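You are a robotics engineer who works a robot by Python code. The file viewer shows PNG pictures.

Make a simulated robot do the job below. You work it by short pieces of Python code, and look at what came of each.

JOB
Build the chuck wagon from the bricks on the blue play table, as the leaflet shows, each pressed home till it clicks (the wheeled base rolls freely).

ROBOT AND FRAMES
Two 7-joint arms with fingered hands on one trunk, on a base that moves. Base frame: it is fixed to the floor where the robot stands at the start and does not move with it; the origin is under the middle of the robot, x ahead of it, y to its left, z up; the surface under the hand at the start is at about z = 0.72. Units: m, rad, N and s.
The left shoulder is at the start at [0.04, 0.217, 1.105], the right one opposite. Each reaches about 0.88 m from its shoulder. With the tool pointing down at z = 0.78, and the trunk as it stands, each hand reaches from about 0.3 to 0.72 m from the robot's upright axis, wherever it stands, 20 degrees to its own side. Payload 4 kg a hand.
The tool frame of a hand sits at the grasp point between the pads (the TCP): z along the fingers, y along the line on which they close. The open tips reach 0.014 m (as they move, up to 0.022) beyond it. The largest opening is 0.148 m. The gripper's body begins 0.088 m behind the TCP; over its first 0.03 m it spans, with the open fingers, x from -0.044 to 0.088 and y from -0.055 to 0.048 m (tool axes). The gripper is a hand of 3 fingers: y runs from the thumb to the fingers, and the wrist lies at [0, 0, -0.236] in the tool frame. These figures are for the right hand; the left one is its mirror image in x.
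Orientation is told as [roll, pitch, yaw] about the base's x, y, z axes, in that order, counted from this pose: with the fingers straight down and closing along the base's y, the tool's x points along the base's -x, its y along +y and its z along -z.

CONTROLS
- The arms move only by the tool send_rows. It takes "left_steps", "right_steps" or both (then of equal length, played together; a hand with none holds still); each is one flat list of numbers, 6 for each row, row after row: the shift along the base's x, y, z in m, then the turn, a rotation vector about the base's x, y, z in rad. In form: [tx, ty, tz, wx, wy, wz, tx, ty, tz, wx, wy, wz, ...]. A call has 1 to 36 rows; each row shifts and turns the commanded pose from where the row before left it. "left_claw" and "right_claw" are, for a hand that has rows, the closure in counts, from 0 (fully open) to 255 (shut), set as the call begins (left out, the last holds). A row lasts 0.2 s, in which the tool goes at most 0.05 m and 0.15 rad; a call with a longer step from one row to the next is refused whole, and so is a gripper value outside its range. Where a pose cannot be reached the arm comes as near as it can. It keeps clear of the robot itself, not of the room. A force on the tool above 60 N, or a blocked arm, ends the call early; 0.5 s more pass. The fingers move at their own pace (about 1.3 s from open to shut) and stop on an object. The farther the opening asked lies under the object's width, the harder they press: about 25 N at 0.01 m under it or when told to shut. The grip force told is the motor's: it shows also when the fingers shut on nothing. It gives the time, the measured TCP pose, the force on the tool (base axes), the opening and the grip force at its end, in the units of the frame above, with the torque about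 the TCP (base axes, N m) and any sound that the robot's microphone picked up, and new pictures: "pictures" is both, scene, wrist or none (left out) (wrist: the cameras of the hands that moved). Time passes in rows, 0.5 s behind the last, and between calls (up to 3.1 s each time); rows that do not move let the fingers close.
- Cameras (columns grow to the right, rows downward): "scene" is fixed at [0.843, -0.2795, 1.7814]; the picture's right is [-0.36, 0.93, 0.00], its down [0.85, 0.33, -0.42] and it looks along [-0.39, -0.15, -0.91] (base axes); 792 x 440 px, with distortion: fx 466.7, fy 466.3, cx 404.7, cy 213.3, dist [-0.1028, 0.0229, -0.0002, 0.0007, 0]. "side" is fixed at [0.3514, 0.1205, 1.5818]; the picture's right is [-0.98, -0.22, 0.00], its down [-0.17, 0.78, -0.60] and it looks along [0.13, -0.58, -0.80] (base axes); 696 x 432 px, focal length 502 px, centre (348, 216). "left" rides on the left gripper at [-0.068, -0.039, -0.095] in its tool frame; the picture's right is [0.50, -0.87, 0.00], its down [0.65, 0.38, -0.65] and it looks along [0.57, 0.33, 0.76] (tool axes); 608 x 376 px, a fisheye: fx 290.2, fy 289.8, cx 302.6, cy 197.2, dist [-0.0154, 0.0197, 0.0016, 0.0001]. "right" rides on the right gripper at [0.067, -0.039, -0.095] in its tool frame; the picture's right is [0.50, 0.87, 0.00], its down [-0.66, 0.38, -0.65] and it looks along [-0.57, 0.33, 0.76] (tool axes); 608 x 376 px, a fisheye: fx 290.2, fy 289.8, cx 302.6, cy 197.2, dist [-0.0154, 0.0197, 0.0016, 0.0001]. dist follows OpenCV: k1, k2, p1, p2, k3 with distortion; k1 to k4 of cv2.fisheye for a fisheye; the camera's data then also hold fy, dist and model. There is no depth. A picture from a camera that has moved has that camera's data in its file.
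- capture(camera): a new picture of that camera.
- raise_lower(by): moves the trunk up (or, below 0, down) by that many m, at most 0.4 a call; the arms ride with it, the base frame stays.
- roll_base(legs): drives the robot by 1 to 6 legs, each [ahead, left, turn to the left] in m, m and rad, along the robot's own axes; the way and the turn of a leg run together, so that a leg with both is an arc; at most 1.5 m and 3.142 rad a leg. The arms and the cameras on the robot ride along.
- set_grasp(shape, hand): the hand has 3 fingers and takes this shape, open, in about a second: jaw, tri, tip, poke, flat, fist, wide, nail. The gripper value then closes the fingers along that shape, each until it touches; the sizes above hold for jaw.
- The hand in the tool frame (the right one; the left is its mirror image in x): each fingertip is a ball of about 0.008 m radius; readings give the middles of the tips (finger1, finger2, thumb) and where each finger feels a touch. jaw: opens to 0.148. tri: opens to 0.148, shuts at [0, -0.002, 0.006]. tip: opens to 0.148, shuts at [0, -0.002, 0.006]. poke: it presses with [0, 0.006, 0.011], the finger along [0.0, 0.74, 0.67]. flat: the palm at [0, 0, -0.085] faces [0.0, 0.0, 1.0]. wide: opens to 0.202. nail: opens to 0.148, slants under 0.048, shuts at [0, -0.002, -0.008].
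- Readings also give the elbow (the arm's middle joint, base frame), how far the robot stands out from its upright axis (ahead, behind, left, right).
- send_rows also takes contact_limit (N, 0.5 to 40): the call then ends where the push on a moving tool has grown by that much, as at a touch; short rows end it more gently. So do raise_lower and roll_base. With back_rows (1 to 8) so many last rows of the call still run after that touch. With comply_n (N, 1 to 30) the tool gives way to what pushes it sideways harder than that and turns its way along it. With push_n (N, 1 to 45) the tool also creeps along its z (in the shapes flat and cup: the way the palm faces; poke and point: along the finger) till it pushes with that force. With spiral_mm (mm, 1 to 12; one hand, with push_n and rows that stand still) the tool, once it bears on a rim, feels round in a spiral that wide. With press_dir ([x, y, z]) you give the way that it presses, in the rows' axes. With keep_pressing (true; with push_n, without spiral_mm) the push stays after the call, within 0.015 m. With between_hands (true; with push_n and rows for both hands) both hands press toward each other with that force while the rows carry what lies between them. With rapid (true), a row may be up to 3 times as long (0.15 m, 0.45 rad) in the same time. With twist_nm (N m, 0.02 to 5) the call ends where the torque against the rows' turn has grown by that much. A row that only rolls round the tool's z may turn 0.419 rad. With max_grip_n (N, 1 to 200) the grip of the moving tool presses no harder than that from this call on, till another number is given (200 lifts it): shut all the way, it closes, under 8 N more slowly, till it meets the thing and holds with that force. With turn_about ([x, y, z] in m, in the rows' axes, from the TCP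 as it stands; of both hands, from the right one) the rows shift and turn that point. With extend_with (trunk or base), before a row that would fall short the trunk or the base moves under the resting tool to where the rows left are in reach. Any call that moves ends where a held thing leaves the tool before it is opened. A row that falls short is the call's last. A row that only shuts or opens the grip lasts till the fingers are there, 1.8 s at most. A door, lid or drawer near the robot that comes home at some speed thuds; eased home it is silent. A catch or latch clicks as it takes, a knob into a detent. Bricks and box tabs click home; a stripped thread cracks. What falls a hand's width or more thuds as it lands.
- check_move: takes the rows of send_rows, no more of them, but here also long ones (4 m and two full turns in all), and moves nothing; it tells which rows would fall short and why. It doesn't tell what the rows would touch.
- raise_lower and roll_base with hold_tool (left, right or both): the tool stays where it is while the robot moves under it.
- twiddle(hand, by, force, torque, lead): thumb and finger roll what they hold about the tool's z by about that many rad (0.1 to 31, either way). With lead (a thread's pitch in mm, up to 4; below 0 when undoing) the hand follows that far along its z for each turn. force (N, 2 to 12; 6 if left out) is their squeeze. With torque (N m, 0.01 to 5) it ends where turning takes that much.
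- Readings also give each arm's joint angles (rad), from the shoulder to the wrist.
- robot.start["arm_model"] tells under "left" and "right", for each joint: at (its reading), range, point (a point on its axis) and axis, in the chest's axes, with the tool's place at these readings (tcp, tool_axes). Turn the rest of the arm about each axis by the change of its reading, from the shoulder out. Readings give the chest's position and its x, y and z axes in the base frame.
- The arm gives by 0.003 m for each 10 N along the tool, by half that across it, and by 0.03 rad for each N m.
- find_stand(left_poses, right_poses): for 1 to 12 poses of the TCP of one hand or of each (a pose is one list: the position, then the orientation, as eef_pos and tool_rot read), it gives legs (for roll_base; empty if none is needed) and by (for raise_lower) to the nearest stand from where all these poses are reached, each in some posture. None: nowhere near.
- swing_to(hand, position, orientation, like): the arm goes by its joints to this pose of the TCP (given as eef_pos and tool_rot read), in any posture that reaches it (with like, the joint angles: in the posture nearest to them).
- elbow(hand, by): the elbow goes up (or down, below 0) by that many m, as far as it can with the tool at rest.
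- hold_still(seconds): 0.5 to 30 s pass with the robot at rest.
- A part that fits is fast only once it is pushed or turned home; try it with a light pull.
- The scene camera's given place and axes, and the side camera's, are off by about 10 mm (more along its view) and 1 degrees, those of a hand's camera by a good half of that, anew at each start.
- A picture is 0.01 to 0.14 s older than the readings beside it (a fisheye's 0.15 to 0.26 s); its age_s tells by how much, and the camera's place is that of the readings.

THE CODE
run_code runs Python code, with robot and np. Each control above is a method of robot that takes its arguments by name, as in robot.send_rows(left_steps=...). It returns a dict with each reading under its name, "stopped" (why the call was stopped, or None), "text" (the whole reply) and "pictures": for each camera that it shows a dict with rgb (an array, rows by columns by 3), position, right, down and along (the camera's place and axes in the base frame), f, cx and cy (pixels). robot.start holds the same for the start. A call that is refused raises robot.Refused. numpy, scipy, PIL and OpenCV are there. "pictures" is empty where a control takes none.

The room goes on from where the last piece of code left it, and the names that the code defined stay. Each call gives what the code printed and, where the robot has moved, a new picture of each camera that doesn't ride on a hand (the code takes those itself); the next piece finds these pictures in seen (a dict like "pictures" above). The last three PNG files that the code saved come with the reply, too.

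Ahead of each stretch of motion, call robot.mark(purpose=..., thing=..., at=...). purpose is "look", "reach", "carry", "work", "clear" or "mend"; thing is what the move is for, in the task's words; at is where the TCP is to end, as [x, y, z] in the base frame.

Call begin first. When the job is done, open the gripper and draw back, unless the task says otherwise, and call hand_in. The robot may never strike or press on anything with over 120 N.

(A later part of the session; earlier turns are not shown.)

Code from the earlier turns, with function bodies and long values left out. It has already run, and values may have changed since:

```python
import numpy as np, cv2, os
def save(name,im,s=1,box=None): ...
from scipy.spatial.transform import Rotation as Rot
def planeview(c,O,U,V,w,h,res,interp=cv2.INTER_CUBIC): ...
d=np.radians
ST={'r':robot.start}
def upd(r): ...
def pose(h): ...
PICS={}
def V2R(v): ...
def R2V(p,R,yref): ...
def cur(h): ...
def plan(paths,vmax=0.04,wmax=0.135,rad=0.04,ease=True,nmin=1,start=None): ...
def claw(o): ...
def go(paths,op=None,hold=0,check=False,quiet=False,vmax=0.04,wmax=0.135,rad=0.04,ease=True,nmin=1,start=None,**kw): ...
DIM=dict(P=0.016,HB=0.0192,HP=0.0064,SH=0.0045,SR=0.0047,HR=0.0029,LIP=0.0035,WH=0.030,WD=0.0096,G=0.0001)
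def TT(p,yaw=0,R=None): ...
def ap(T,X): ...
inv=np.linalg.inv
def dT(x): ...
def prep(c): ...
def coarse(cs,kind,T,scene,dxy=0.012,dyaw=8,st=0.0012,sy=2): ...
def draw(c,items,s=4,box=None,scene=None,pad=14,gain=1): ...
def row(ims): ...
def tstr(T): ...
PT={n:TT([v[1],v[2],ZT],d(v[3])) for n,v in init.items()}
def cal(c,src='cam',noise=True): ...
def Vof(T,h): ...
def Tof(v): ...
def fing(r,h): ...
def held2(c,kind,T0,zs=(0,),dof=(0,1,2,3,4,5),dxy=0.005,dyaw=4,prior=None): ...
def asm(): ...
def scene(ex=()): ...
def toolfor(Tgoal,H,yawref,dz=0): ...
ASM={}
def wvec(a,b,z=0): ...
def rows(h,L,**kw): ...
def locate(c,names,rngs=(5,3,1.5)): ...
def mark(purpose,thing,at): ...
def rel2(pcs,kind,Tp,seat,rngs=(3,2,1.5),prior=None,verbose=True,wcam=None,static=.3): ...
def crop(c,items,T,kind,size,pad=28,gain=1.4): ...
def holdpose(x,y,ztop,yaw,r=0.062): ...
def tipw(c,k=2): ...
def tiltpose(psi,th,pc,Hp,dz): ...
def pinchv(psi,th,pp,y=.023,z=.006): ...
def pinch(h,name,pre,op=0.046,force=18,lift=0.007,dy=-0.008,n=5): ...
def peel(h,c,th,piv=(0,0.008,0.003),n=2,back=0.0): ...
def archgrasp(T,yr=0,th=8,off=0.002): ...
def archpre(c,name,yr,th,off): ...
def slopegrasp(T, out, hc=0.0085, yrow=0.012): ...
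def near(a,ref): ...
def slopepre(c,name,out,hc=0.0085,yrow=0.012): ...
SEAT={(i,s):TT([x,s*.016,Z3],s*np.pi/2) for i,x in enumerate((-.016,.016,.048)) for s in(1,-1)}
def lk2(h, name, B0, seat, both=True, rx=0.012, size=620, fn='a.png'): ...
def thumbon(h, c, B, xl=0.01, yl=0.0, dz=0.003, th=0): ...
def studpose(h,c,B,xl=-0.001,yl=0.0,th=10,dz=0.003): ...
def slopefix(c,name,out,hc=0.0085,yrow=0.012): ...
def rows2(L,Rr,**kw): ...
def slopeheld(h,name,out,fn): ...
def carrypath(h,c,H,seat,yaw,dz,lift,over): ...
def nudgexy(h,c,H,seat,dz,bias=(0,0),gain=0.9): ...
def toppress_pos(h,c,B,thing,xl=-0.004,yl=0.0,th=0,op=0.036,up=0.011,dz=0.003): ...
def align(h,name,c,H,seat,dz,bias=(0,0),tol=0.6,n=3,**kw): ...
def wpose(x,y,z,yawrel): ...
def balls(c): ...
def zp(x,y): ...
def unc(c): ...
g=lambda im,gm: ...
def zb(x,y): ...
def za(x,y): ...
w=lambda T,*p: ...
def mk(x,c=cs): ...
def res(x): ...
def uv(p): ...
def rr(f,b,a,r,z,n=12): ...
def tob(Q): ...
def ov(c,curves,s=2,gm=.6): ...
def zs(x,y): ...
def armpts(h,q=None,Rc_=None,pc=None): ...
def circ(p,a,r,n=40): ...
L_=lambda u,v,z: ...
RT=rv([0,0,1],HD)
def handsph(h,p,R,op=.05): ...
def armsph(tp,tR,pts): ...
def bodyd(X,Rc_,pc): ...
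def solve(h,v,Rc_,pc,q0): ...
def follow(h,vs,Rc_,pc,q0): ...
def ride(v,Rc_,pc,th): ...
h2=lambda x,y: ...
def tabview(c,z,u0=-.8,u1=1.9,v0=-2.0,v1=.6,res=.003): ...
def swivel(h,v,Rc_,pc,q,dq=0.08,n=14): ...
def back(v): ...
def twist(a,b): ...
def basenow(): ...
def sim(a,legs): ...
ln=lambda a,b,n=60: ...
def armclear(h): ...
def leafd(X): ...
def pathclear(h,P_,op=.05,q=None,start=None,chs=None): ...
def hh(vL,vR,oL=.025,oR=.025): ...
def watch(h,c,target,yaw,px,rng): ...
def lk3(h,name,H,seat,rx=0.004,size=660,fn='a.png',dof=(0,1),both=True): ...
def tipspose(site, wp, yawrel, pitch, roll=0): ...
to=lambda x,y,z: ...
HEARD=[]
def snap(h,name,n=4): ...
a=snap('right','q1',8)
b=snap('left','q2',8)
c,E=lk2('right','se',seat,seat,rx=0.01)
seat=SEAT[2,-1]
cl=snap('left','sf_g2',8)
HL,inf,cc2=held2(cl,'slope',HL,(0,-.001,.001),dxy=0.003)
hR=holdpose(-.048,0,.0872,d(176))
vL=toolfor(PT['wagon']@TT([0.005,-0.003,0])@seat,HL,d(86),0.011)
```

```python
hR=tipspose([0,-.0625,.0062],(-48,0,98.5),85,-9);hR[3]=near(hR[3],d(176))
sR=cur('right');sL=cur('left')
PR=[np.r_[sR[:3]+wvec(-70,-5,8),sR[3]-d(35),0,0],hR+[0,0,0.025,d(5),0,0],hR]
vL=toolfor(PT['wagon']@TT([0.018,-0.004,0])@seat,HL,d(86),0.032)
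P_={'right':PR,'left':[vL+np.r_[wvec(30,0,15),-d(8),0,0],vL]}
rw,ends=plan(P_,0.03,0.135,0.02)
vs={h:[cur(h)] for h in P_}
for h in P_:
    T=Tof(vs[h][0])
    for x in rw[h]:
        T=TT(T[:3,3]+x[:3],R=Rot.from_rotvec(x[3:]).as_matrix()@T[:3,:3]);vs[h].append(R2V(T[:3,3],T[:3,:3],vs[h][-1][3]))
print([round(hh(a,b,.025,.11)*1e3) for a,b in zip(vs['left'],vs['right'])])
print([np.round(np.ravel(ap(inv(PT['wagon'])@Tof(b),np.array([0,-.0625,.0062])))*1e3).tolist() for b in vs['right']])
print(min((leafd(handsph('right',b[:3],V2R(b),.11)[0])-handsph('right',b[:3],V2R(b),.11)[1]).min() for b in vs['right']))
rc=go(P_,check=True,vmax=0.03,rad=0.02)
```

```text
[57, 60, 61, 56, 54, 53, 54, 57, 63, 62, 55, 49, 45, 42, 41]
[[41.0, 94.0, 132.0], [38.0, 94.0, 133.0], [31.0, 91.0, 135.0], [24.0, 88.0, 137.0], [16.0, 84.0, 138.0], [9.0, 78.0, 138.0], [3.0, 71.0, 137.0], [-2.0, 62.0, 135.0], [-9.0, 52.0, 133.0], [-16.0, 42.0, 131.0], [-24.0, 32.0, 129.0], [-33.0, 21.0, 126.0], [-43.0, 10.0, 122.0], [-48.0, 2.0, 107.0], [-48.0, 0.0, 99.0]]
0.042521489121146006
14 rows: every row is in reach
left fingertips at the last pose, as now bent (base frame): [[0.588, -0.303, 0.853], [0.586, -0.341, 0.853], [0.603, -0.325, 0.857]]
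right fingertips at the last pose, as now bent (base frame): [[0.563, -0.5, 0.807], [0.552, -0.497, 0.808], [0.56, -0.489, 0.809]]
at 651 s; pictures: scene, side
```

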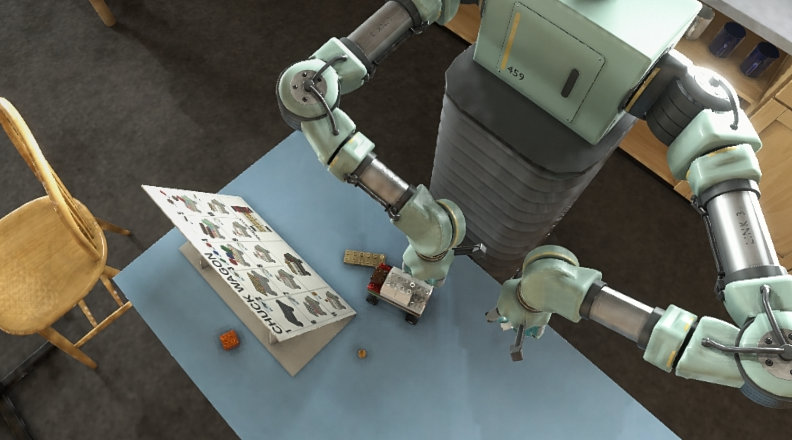

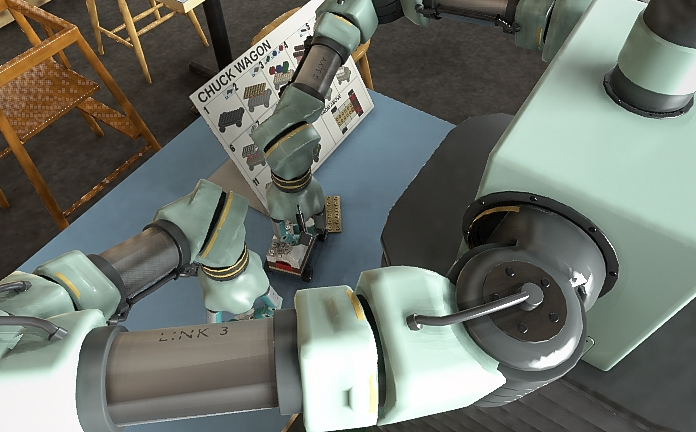

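```python
mark('carry','white slope',vL)
r=go(P_,op={'right':0.11},vmax=0.03,rad=0.02)
c,HL=lk3('left','sf',HL,seat,rx=0.006)
cr=c['pcs'][1];print('thumb',tipw(cr,2),np.round(cr['tips']*1e3,1))
save('b.png',np.hstack([c['rgb'],cr['rgb']]))
```

```text
t=654.6 stopped=None
  right p [ 0.5593 -0.4978  0.8146] rot [ -8.9  -0.8 171.4] F [-0.8, -0.2, 0.5] open 0.109 gf 0.0 q [ 1.21  0.53 -1.64  1.68 -2.24  1.47 -1.04]
  left p [ 0.5913 -0.3246  0.8567] rot [-5.7 -0.5 82.4] F [-0.5, 1.0, -1.3] open 0.0247 gf 9.2 q [ 1.48  0.38 -1.94  1.93 -2.34  1.51  1.43]
   miss mm [ 1.6 -2.   0.7] deg [ 0.11 -0.02  0.04]
   miss mm [-0.2 -1.6 -2.5] deg [ 0.17  0.02 -0.08]
 wagon [ 569.9 -384.4  719. ] yaw 86.0 tilt [0. 0.] moved [1.5 0.6] | in hand [-2.   0.3 31.8] yaw -94.0 tilt [-0.5 -5.6] 50 58 0.17
 OFF [17.09 -3.88 30.02] yaw -89.7 tilt [-0.1  0. ]
thumb [-49.1677994    0.11777365  98.5557942 ] [[ 53.5  30.    6.2]
 [-53.8  31.6   5.5]
 [ -0.5 -63.1   6. ]]
at 656 s; pictures: scene, side, a.png, b.png
```

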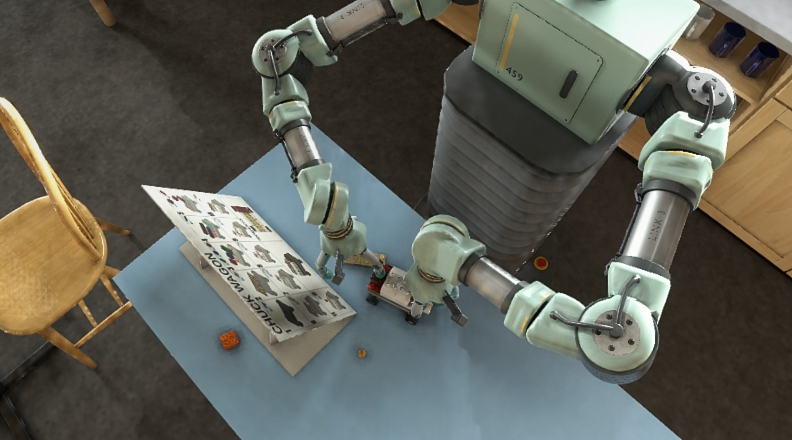

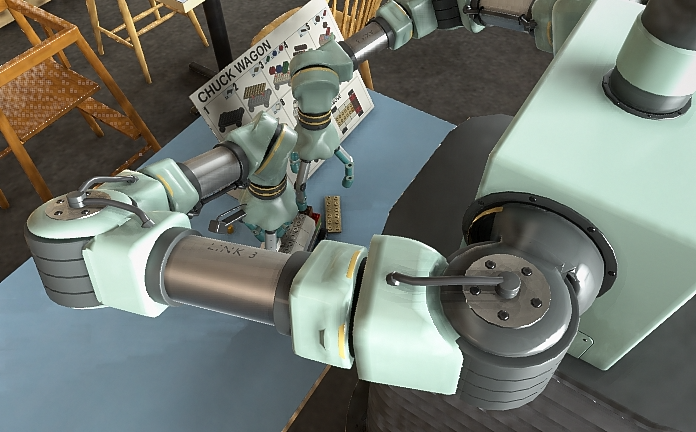

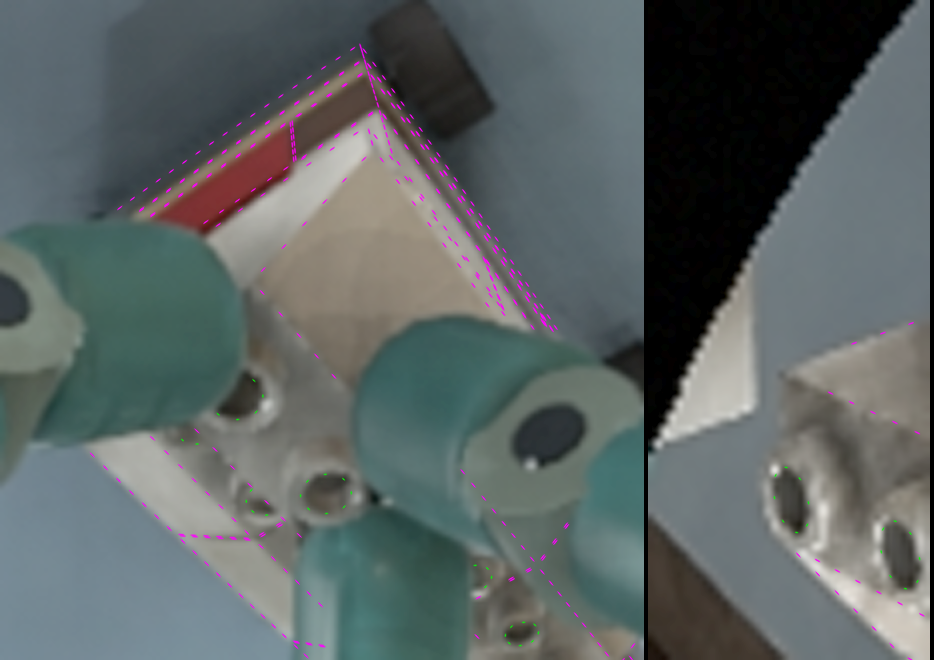

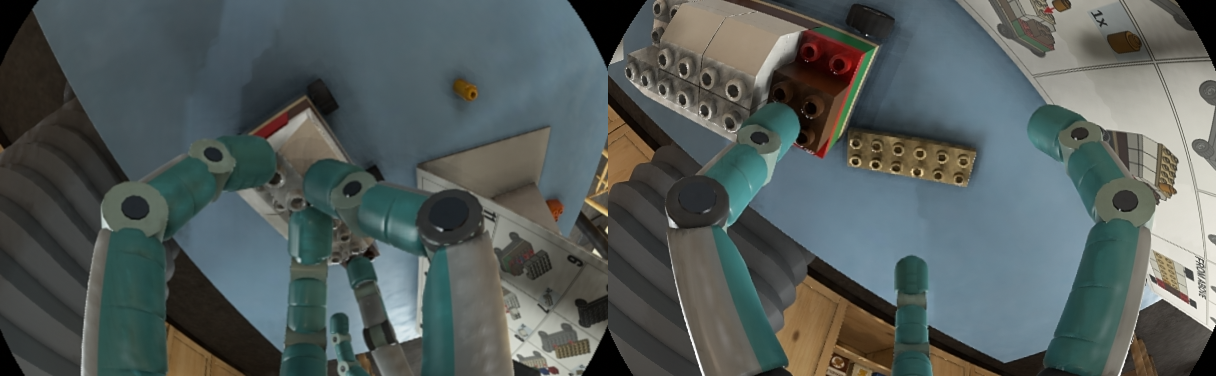

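```python
mark('work','wagon (hold it still)',pose('right')[0]+wvec(7,0,-5))
r=rows('right',[wvec(1.0,0,-3)])
r=rows('right',[[0,0,0]]*3+[wvec(2,0,0)]*3+[[0,0,0]],push_n=10,press_dir=[0,0,-1],keep_pressing=True);fing(r,'right')
PT['wagon']=PT['wagon']@TT([0.006,0,0])
c,HL=lk3('left','sf',HL,seat,rx=0.008)
cr=c['pcs'][1];print('thumb',tipw(cr,2))
```

```text
t=656.8 stopped=None
  right p [ 0.5584 -0.4959  0.8103] rot [ -8.9  -0.8 171.5] F [0.9, -0.9, -0.5] open 0.109 gf 0.1 q [ 1.2   0.53 -1.64  1.68 -2.24  1.46 -1.04]
t=658.8 stopped=None
  right p [ 0.5602 -0.4871  0.8082] rot [-10.4  -0.5 171.8] F [-1.9, 0.6, 12.6] open 0.1102 gf 0.0 q [ 1.19  0.52 -1.63  1.67 -2.24  1.44 -1.04]
{'right_fingertips': [[0.0535, 0.03, 0.0062], [-0.0538, 0.0316, 0.0055], [-0.0005, -0.0631, 0.006]], 'right_touch': [None, None, [0.0041, -0.0688, 0.013]]}
 wagon [ 570.4 -376.8  719. ] yaw 86.1 tilt [0. 0.] moved [ 1.7 -0. ] | in hand [-2.   0.4 31.8] yaw -94.0 tilt [-0.5 -5.6] 53 58 0.26
 OFF [ 9.34 -3.37 30.36] yaw -89.8 tilt [-0. -0.]
thumb [-46.51779162  -0.74583035  94.20968522]
at 660 s; pictures: scene, side, a.png
```

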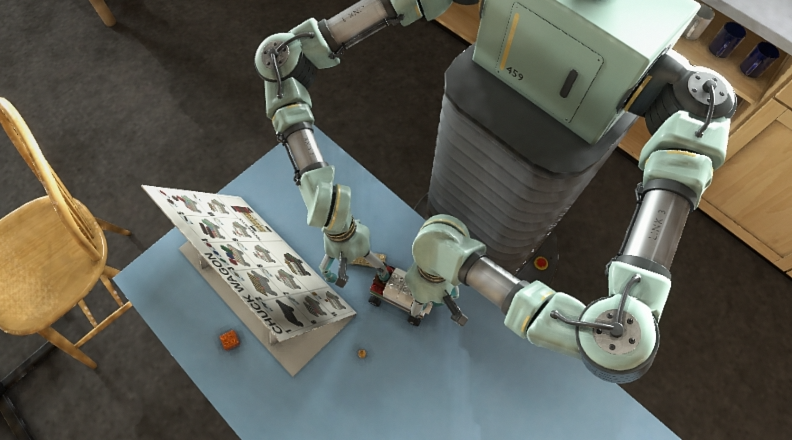

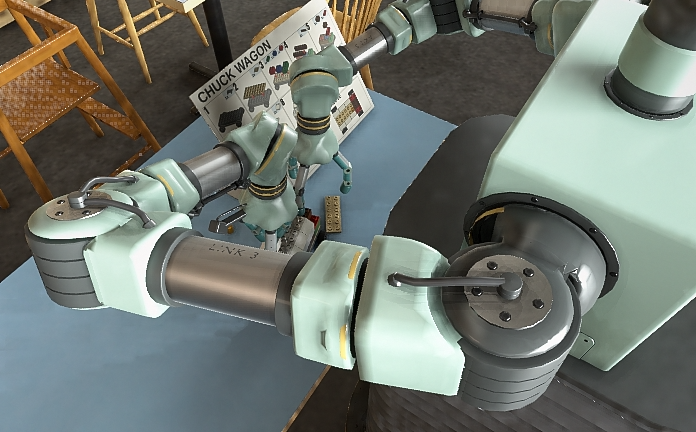

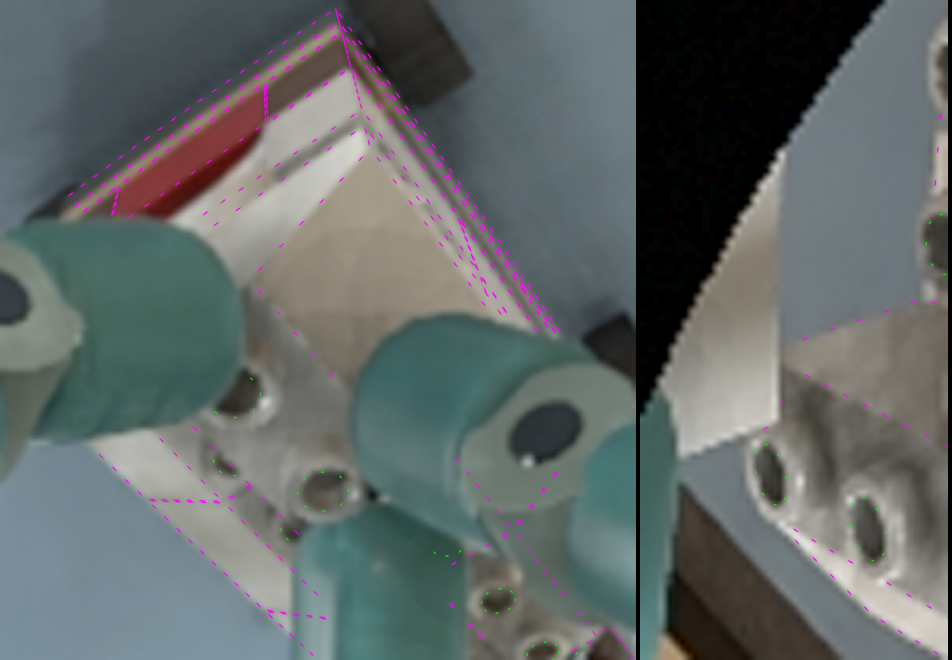

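```python
o=c['off'];a=wvec(3.5-o[0],-2.6-o[1],0);dzv=np.array([0,0,(10.0-o[2])*1e-3])
mark('carry','white slope',pose('left')[0]+a+dzv)
r=rows('left',[a*.5+dzv*.25,a*.4+dzv*.4,a*.1+dzv*.25,dzv*.1]);fing(r,'left')
c,HL=lk3('left','sf',HL,seat,rx=0.004);print(balls(c),ST['r']['right_wrist_force'])
```

```text
t=661.1 stopped=None
  left p [ 0.5887 -0.3296  0.8384] rot [-5.7 -0.4 82.4] F [0.1, 0.4, -0.2] open 0.0247 gf 9.2 q [ 1.44  0.36 -1.95  1.89 -2.37  1.48  1.44]
{'left_fingertips': [[-0.0197, 0.0077, 0.0046], [0.0177, 0.004, 0.0039], [0.0007, -0.0114, 0.0017]], 'left_touch': [[-0.0177, 0.0094, 0.014], [0.0144, 0.0063, 0.0138], None]}
 wagon [ 570.1 -377.5  719. ] yaw 86.2 tilt [0. 0.] moved [-0.7  0.3] | in hand [-1.9  0.2 31.8] yaw -94.0 tilt [-0.5 -5.6] 46 58 0.2
 OFF [ 4.01 -2.68 10.9 ] yaw -89.8 tilt [-0.  0.]
[[ 72.58579884  -8.99745021 113.86707928]
 [ 30.23982235 -10.15165454 114.57740145]
 [ 48.23739016 -29.53438009 118.75215324]] [-2.0, 0.2, 10.6]
at 662 s; pictures: scene, side, a.png
```

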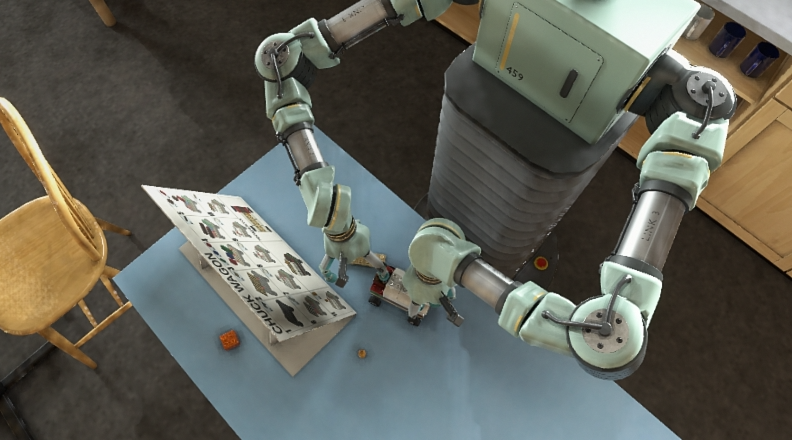

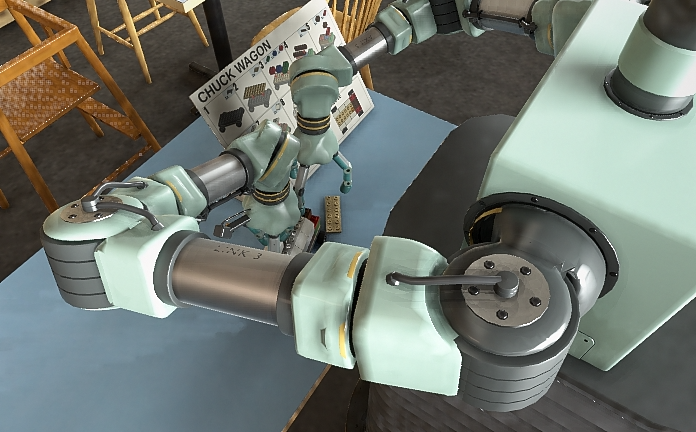

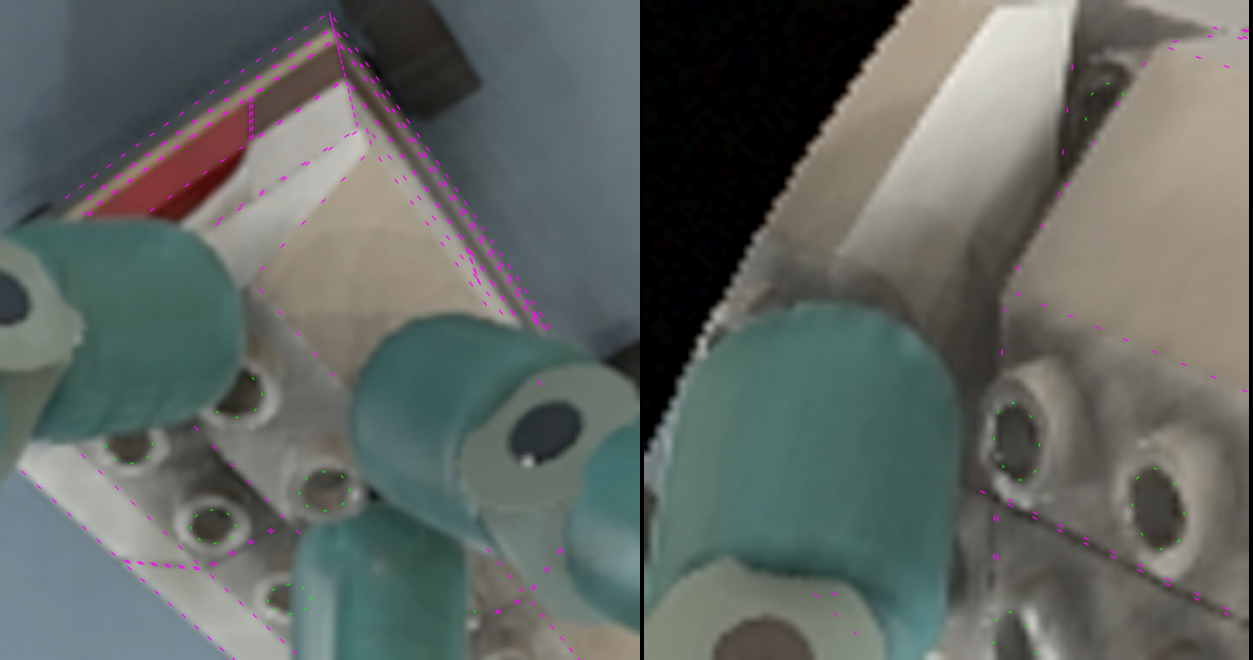

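```python
o=c['off'];a=wvec(-0.6-o[0],0.4-o[1],8.3-o[2])
mark('work','white slope',pose('left')[0]+a-[0,0,0.005])
r=rows('left',[a*.35,a*.35,a*.2,a*.1]);fing(r,'left')
c,HL=lk3('left','sf',HL,seat,rx=0.004);print(balls(c),ST['r']['right_wrist_force'])
```

```text
t=663.4 stopped=None
  left p [ 0.5865 -0.3339  0.8362] rot [-5.7 -0.4 82.4] F [0.5, 0.0, -0.1] open 0.0247 gf 8.9 q [ 1.43  0.35 -1.95  1.88 -2.38  1.49  1.44]
{'left_fingertips': [[-0.0197, 0.0077, 0.0046], [0.0177, 0.004, 0.0039], [0.0007, -0.0114, 0.0017]], 'left_touch': [[-0.0164, 0.0099, 0.0136], [0.014, 0.0075, 0.0134], None]}
 wagon [ 570.3 -376.7  719. ] yaw 86.1 tilt [0. 0.] moved [ 0.8 -0.1] | in hand [-1.7  0.1 31.9] yaw -94.0 tilt [-0.5 -5.6] 55 57 0.18
 OFF [0.06 0.32 8.07] yaw -89.8 tilt [0. 0.]
[[ 68.84707461  -5.86971497 111.0322463 ]
 [ 26.50142678  -7.02696296 111.75706182]
 [ 44.50176568 -26.40941776 115.92110967]] [-1.6, -0.6, 9.5]
at 664 s; pictures: scene, side, a.png
```

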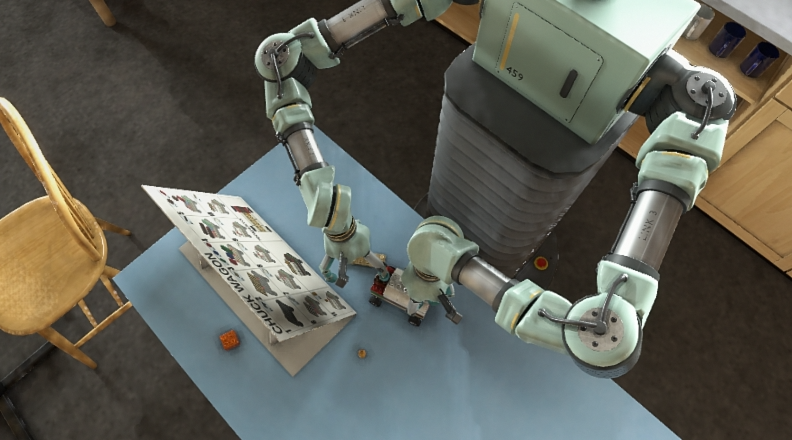

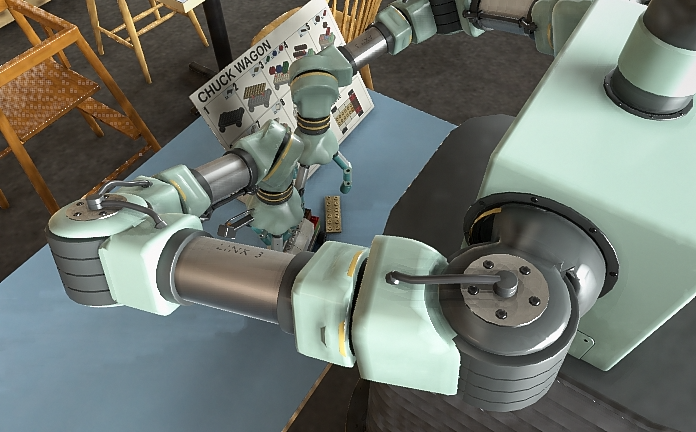

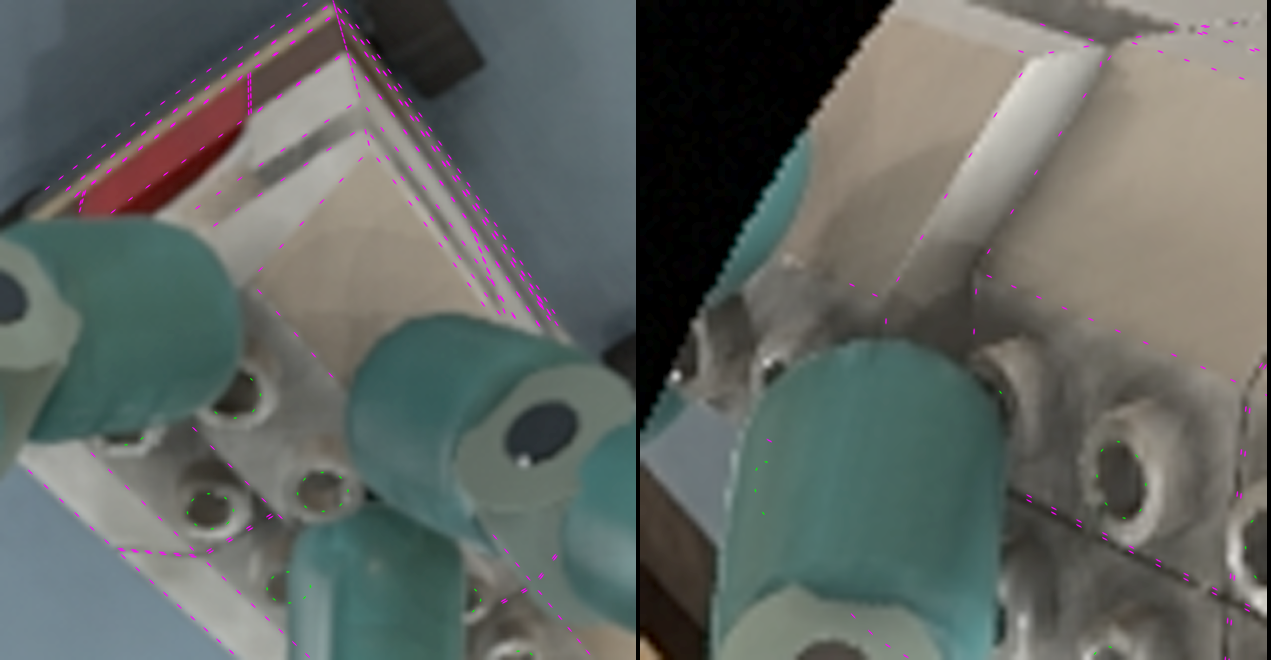

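```python
r=rows('left',[wvec(-0.3,0,-1.3)]*4+[wvec(-0.1,0,-1.5)]*5,contact_limit=13);fing(r,'left')
c,HL=lk3('left','sf',HL,seat,rx=0.004);print(balls(c),ST['r']['right_wrist_force'])
o,E,B=rel2(c['pcs'],'slope',cal(c)['tool']@HL,seat);print(tstr(inv(cal(c)['tool'])@B))
save('b.png',row([crop(cal(p),asm()+[('slope',B)],B,'slope',660) for p in c['pcs']]))
```

```text
t=668.9 stopped=stopped in row 9 (left hand): the force on the tool changed by as much as was asked; the commanded pose now lies on the row's line, as far along as the tool got
  left p [ 0.5874 -0.3352  0.8308] rot [-5.7 -0.2 82.2] F [-0.4, 1.7, 3.1] open 0.025 gf 9.2 q [ 1.42  0.35 -1.94  1.87 -2.38  1.48  1.44]
{'left_fingertips': [[-0.023, 0.0069, 0.0053], [0.0161, 0.0046, 0.0031], [0.0007, -0.0114, 0.0017]], 'left_touch': [[-0.0198, 0.0092, 0.0141], [0.0129, 0.0047, 0.0106], None]}
 wagon [ 570.3 -377.4  719. ] yaw 86.1 tilt [0. 0.] moved [-0.7 -0.1] | in hand [-3.2 -0.4 31.9] yaw -94.0 tilt [-0.5 -5.6] 41 60 0.18
 OFF [0.28 0.1  3.48] yaw -90.1 tilt [0.2 0.1]
[[ 71.0855615   -6.93676854 105.77746874]
 [ 27.13826129  -5.88835113 107.98636177]
 [ 43.36976159 -26.05358742 111.35653078]] [-1.2, -1.7, 10.1]
 OFF [-0.89  1.12  1.31] yaw 0.16 tilt [ 3.7 -1. ] sd [0.15 0.16 0.26 0.72 0.76 0.62] fit [(59, 60, 0.18), (14, 17, 0.13)]
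[-1.9  0.8 33.9] yaw -94.3 tilt [-4.  -6.1]
at 670 s; pictures: scene, side, a.png, b.png
```

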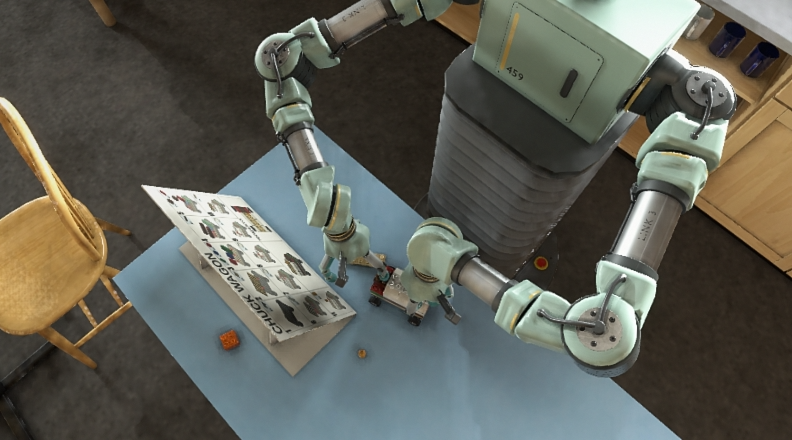

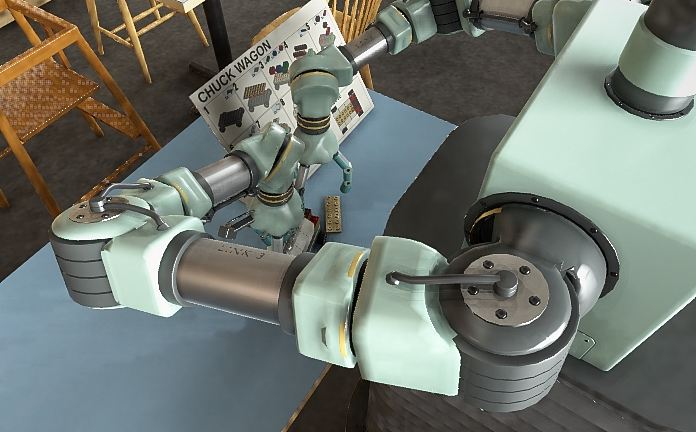

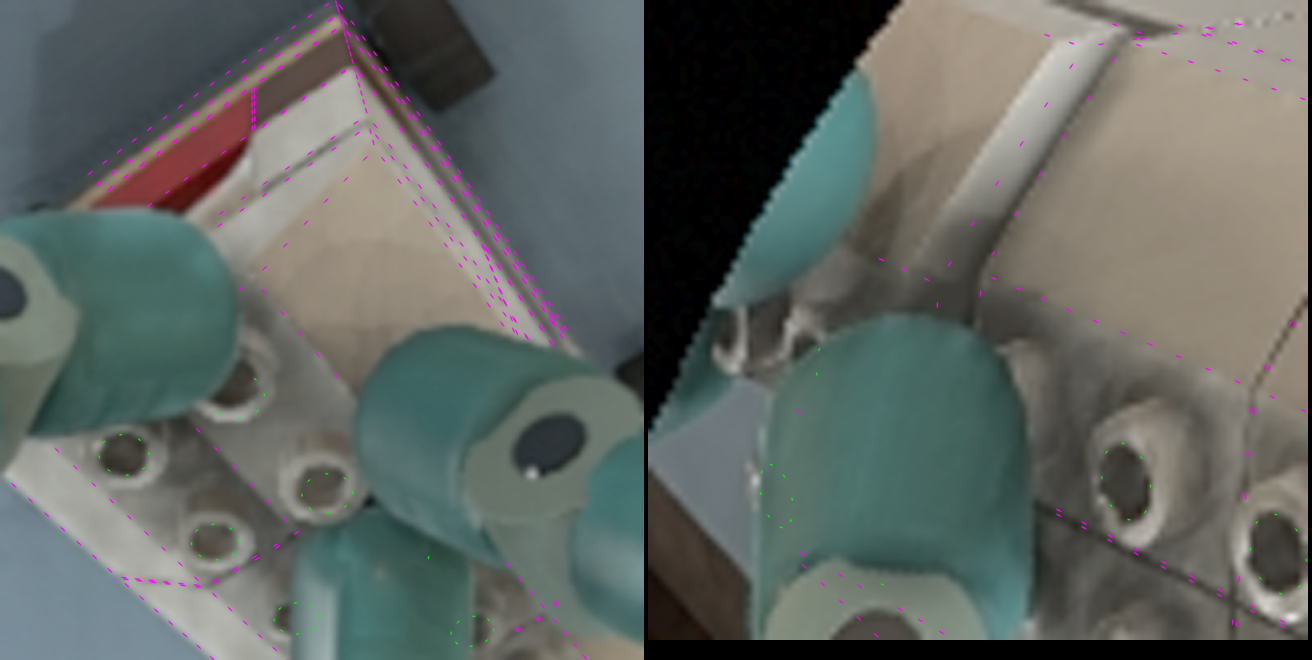

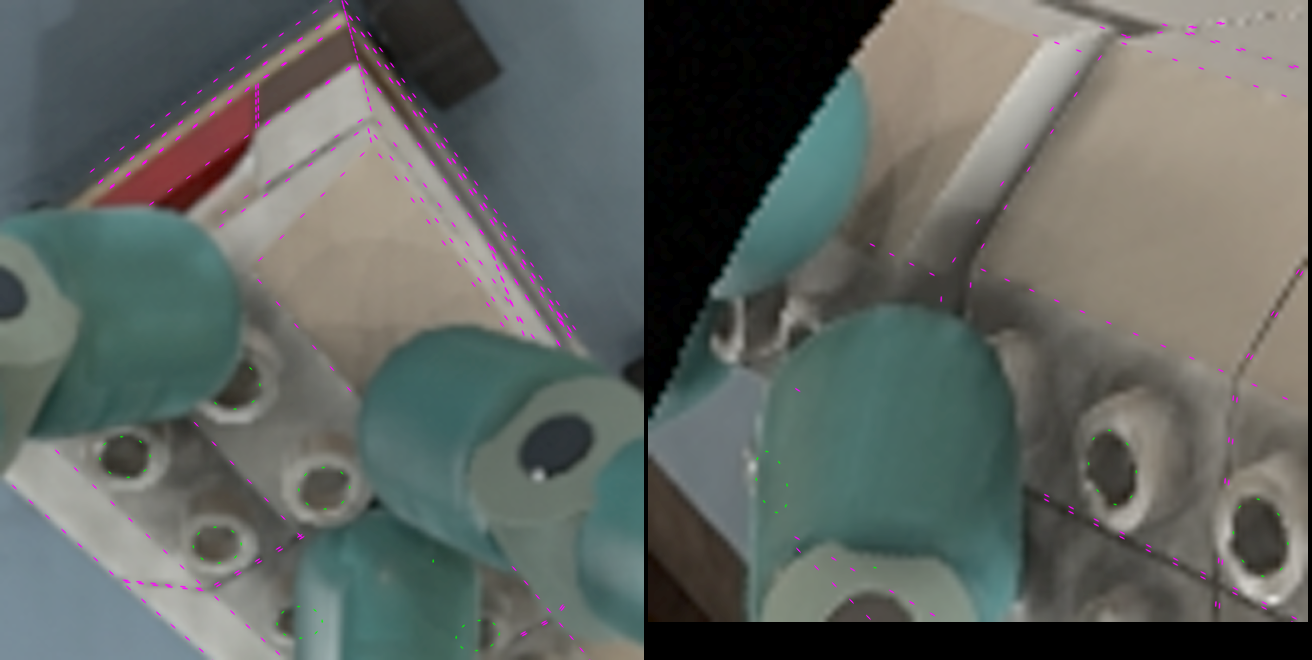

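```python
s=Vof(cal(c)['tool'],'left')
v=tipspose([0,.0050,.0065],(48.5,-12.3,104.0+10.5+2.5),0,0,0)
print(s,v)
mark('work','white slope',v)
r=rows('left',[wvec(0.6,0,1.2),[0,0,0.001],[0,0,0.004],[0,0,0.007]],left_claw=claw(0.036))
r=go({'left':[v]},start={'left':s+np.r_[wvec(0.6,0,12),0,0,0]},op={'left':0},nmin=4,hold=1,vmax=0.01,max_grip_n=15)
if r['left_opening']>0.002:r=rows('left',[[0,0,0]])
c,E=lk2('left','sf',TT([0,0,0.0035])@seat,seat,rx=0.004);print(balls(c),ST['r']['right_wrist_force'])
```

```text
[ 0.58565696 -0.33312706  0.83062673  1.43073275 -0.0087372  -0.09418292] [ 0.59084423 -0.3302133   0.8425      1.50341987  0.          0.        ]
t=671.3 stopped=None
  left p [ 0.5871 -0.3346  0.8435] rot [-5.7 -0.2 82.2] F [0.6, 0.2, 0.3] open 0.0365 gf 0.0 q [ 1.44  0.35 -1.94  1.9  -2.37  1.5   1.44]
t=673.0 stopped=None
  left p [ 0.592  -0.3303  0.8441] rot [-0.3 -0.3 86.1] F [-0.2, -0.4, 0.1] open 0.0001 gf 11.2 q [ 1.42  0.38 -1.89  1.82 -2.24  1.49  1.37]
   miss mm [ 1.2 -0.1  1.6] deg [-0.02  0.27 -0.31]
 wagon [ 570.2 -377.3  719. ] yaw 86.2 tilt [0. 0.] moved [0.1 0.1]
 OFF [ 0.32 -0.    4.22] yaw 0.01 tilt [0.7 1.6] sd [0.16 0.16 0.22 0.66 0.86 0.44] fit [(46, 53, 0.05), (25, 26, 0.18)]
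 tips in part frame [array([-2.1,  6.5, 36.5]), array([-1.6, -7.2, 36.5]), array([ 8.9,  0.1, 35.6])]
[[ 57.35228831 -11.45709635 117.08679103]
 [ 39.37523565 -12.25204769 117.2179709 ]
 [ 48.72762125 -26.38296676 116.5618693 ]] [-0.6, 0.2, 10.7]
at 673 s; pictures: scene, side, a.png
```

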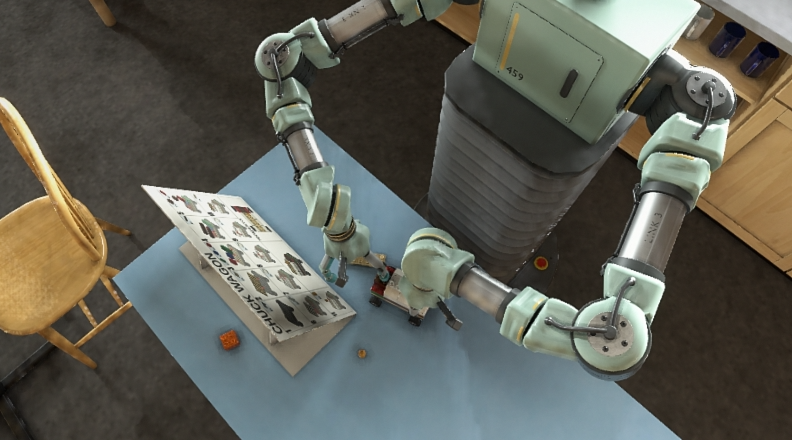

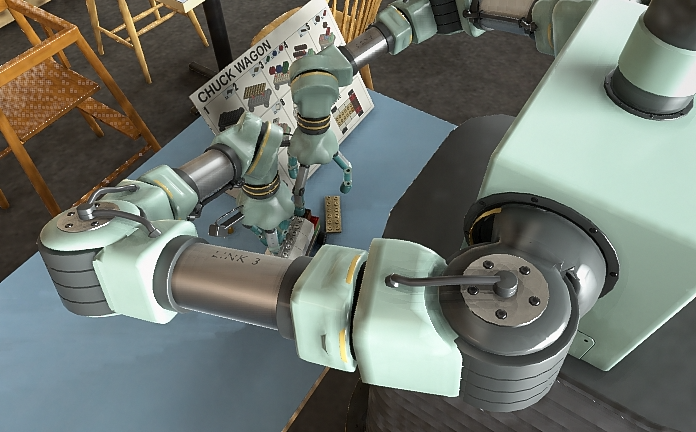

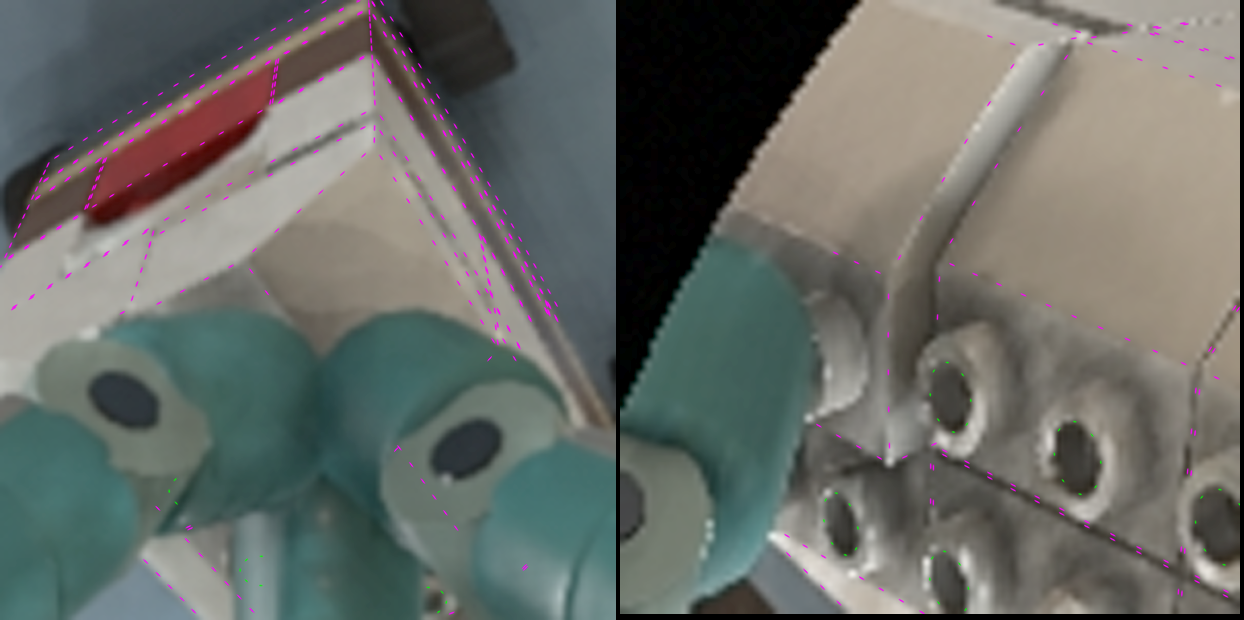

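```python
r=rows('left',[wvec(-0.3,-1.0,-2)]+[wvec(0,-0.15,-2)]*9+[[0,0,0]],contact_limit=30);fing(r,'left');print(r['right_wrist_force'])
c,E=lk2('left','sf',TT([0,0,0.001])@seat,seat,rx=0.004);print(balls(c))
```

```text
t=675.4 stopped=None heard=click
  left p [ 0.5958 -0.3333  0.8306] rot [-0.4 -0.1 86.1] F [2.3, 0.6, 16.6] open 0.0001 gf 15.1 q [ 1.4   0.37 -1.89  1.78 -2.25  1.47  1.36]
  >> ['heard: click']
{'left_fingertips': [[-0.0039, 0.0034, 0.0057], [0.0061, 0.0028, 0.0062], [-0.0007, -0.0061, 0.0056]]}
[0.1, -1.7, 10.7]
 wagon [ 570.4 -376.9  719. ] yaw 86.2 tilt [0. 0.] moved [ 0.5 -0.1]
 OFF [0.3  0.18 0.59] yaw -0.18 tilt [-0.6 -0.3] sd [0.24 0.24 0.43 0.87 1.78 0.64] fit [(26, 43, 0.07), (11, 20, 0.1)]
 tips in part frame [array([ 1.8,  2.2, 29. ]), array([ 2.4, -7.8, 28.6]), array([11.3, -1. , 29.2])]
[[ 52.06909761 -16.09500925 106.05313566]
 [ 37.9114848  -17.27258017 105.53180583]
 [ 47.2439039  -29.71135489 106.25209258]]
at 676 s; pictures: scene, side, a.png
```

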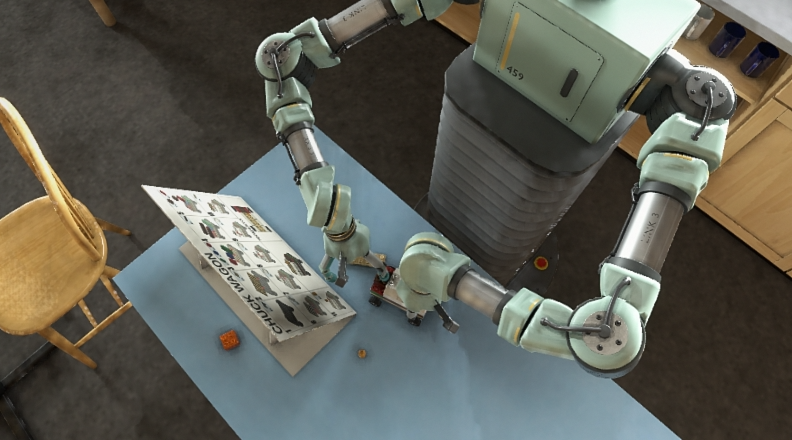

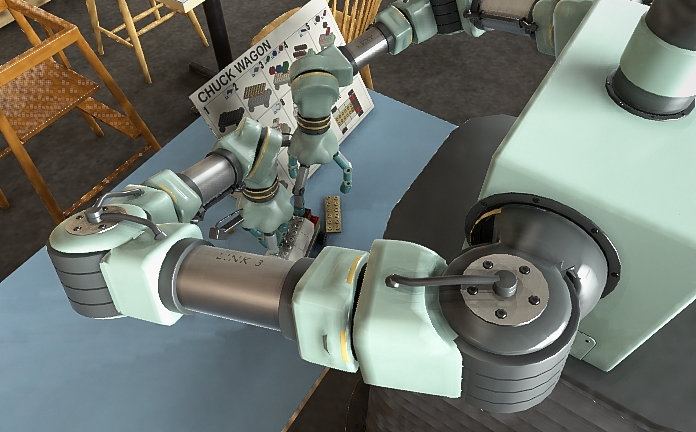

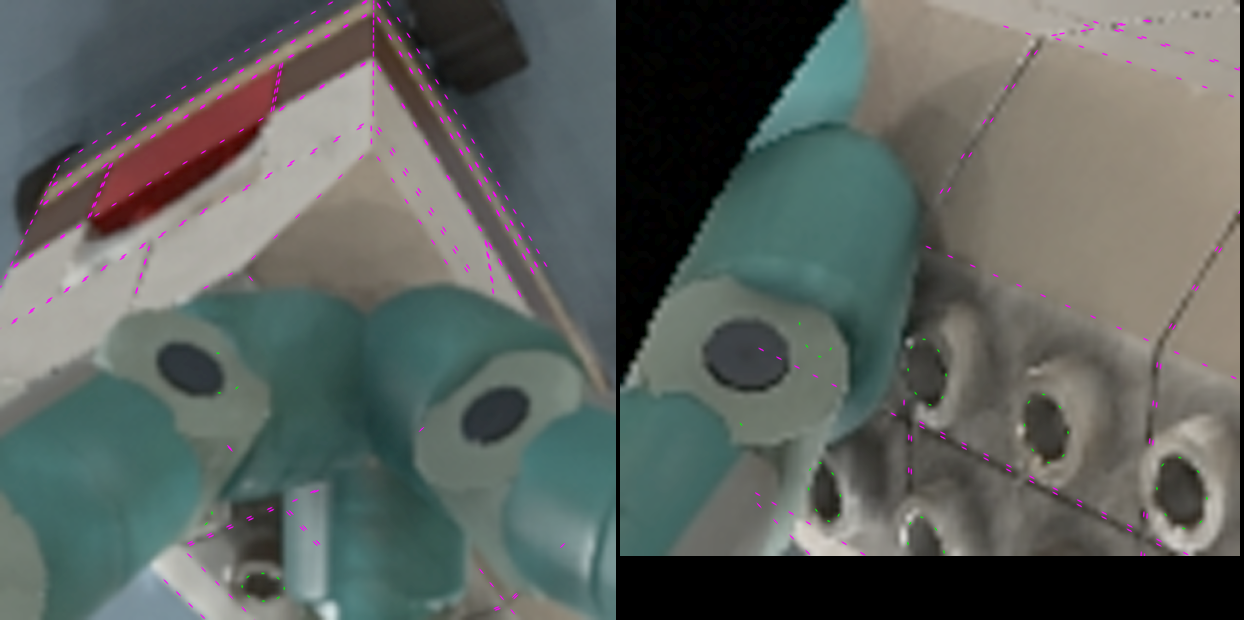

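```python
ASM['sf']=seat.copy()
cr=snap('right','p26_pre',6);old=PT['p26'].copy()
cp=prep(cal(cr));T=coarse([cp],'p26',old,[],0.008,8,0.001,2);PT['p26']=T;cc_=locate(cr,['p26']);print(tstr(old),tstr(PT['p26']))
save('a.png',draw(cc_,scene(),2,(0,0,608,376)))
# leaflet, last panels
O=L_(.9205,-.19,.977);Uv=-RT[:,1];Vv=(L_(.772,-.19,.719)-O);Vv/=np.linalg.norm(Vv)
k='R2';im=planeview(cal(PICS[k]),O+Vv*0.10,Uv,Vv,0.42,0.2,0.0003);save('b.png',im)
print(DIM['cone'] if 'cone' in DIM else None,DIM['p26'])
for k in PICS:
    if k.endswith('_g') and 'tips' in PICS[k]:print(k,PICS[k]['hand'],round(PICS[k]['tp'][2],4),np.round(PICS[k]['tips']*1e3).tolist())
```

```text
nz [ 0.1 -0.1 -0.4 -0.   0.1 -0.2]
p26 moved [0. 0.] -0.0 206 210 0.13 | in tool [-35.9  28.8  85.4] yaw -114.2 tilt [ -0.4 -10.3]
[ 521.2 -494.1  719. ] yaw 105.5 tilt [0. 0.] [ 522.2 -496.1  719. ] yaw 105.5 tilt [0. 0.]
Traceback (most recent call last):
  File "code247", line 8, in <module>
    print(DIM['cone'] if 'cone' in DIM else None,DIM['p26'])
                                                 ~~~^^^^^^^
KeyError: 'p26'
at 676 s; pictures: a.png, b.png
```

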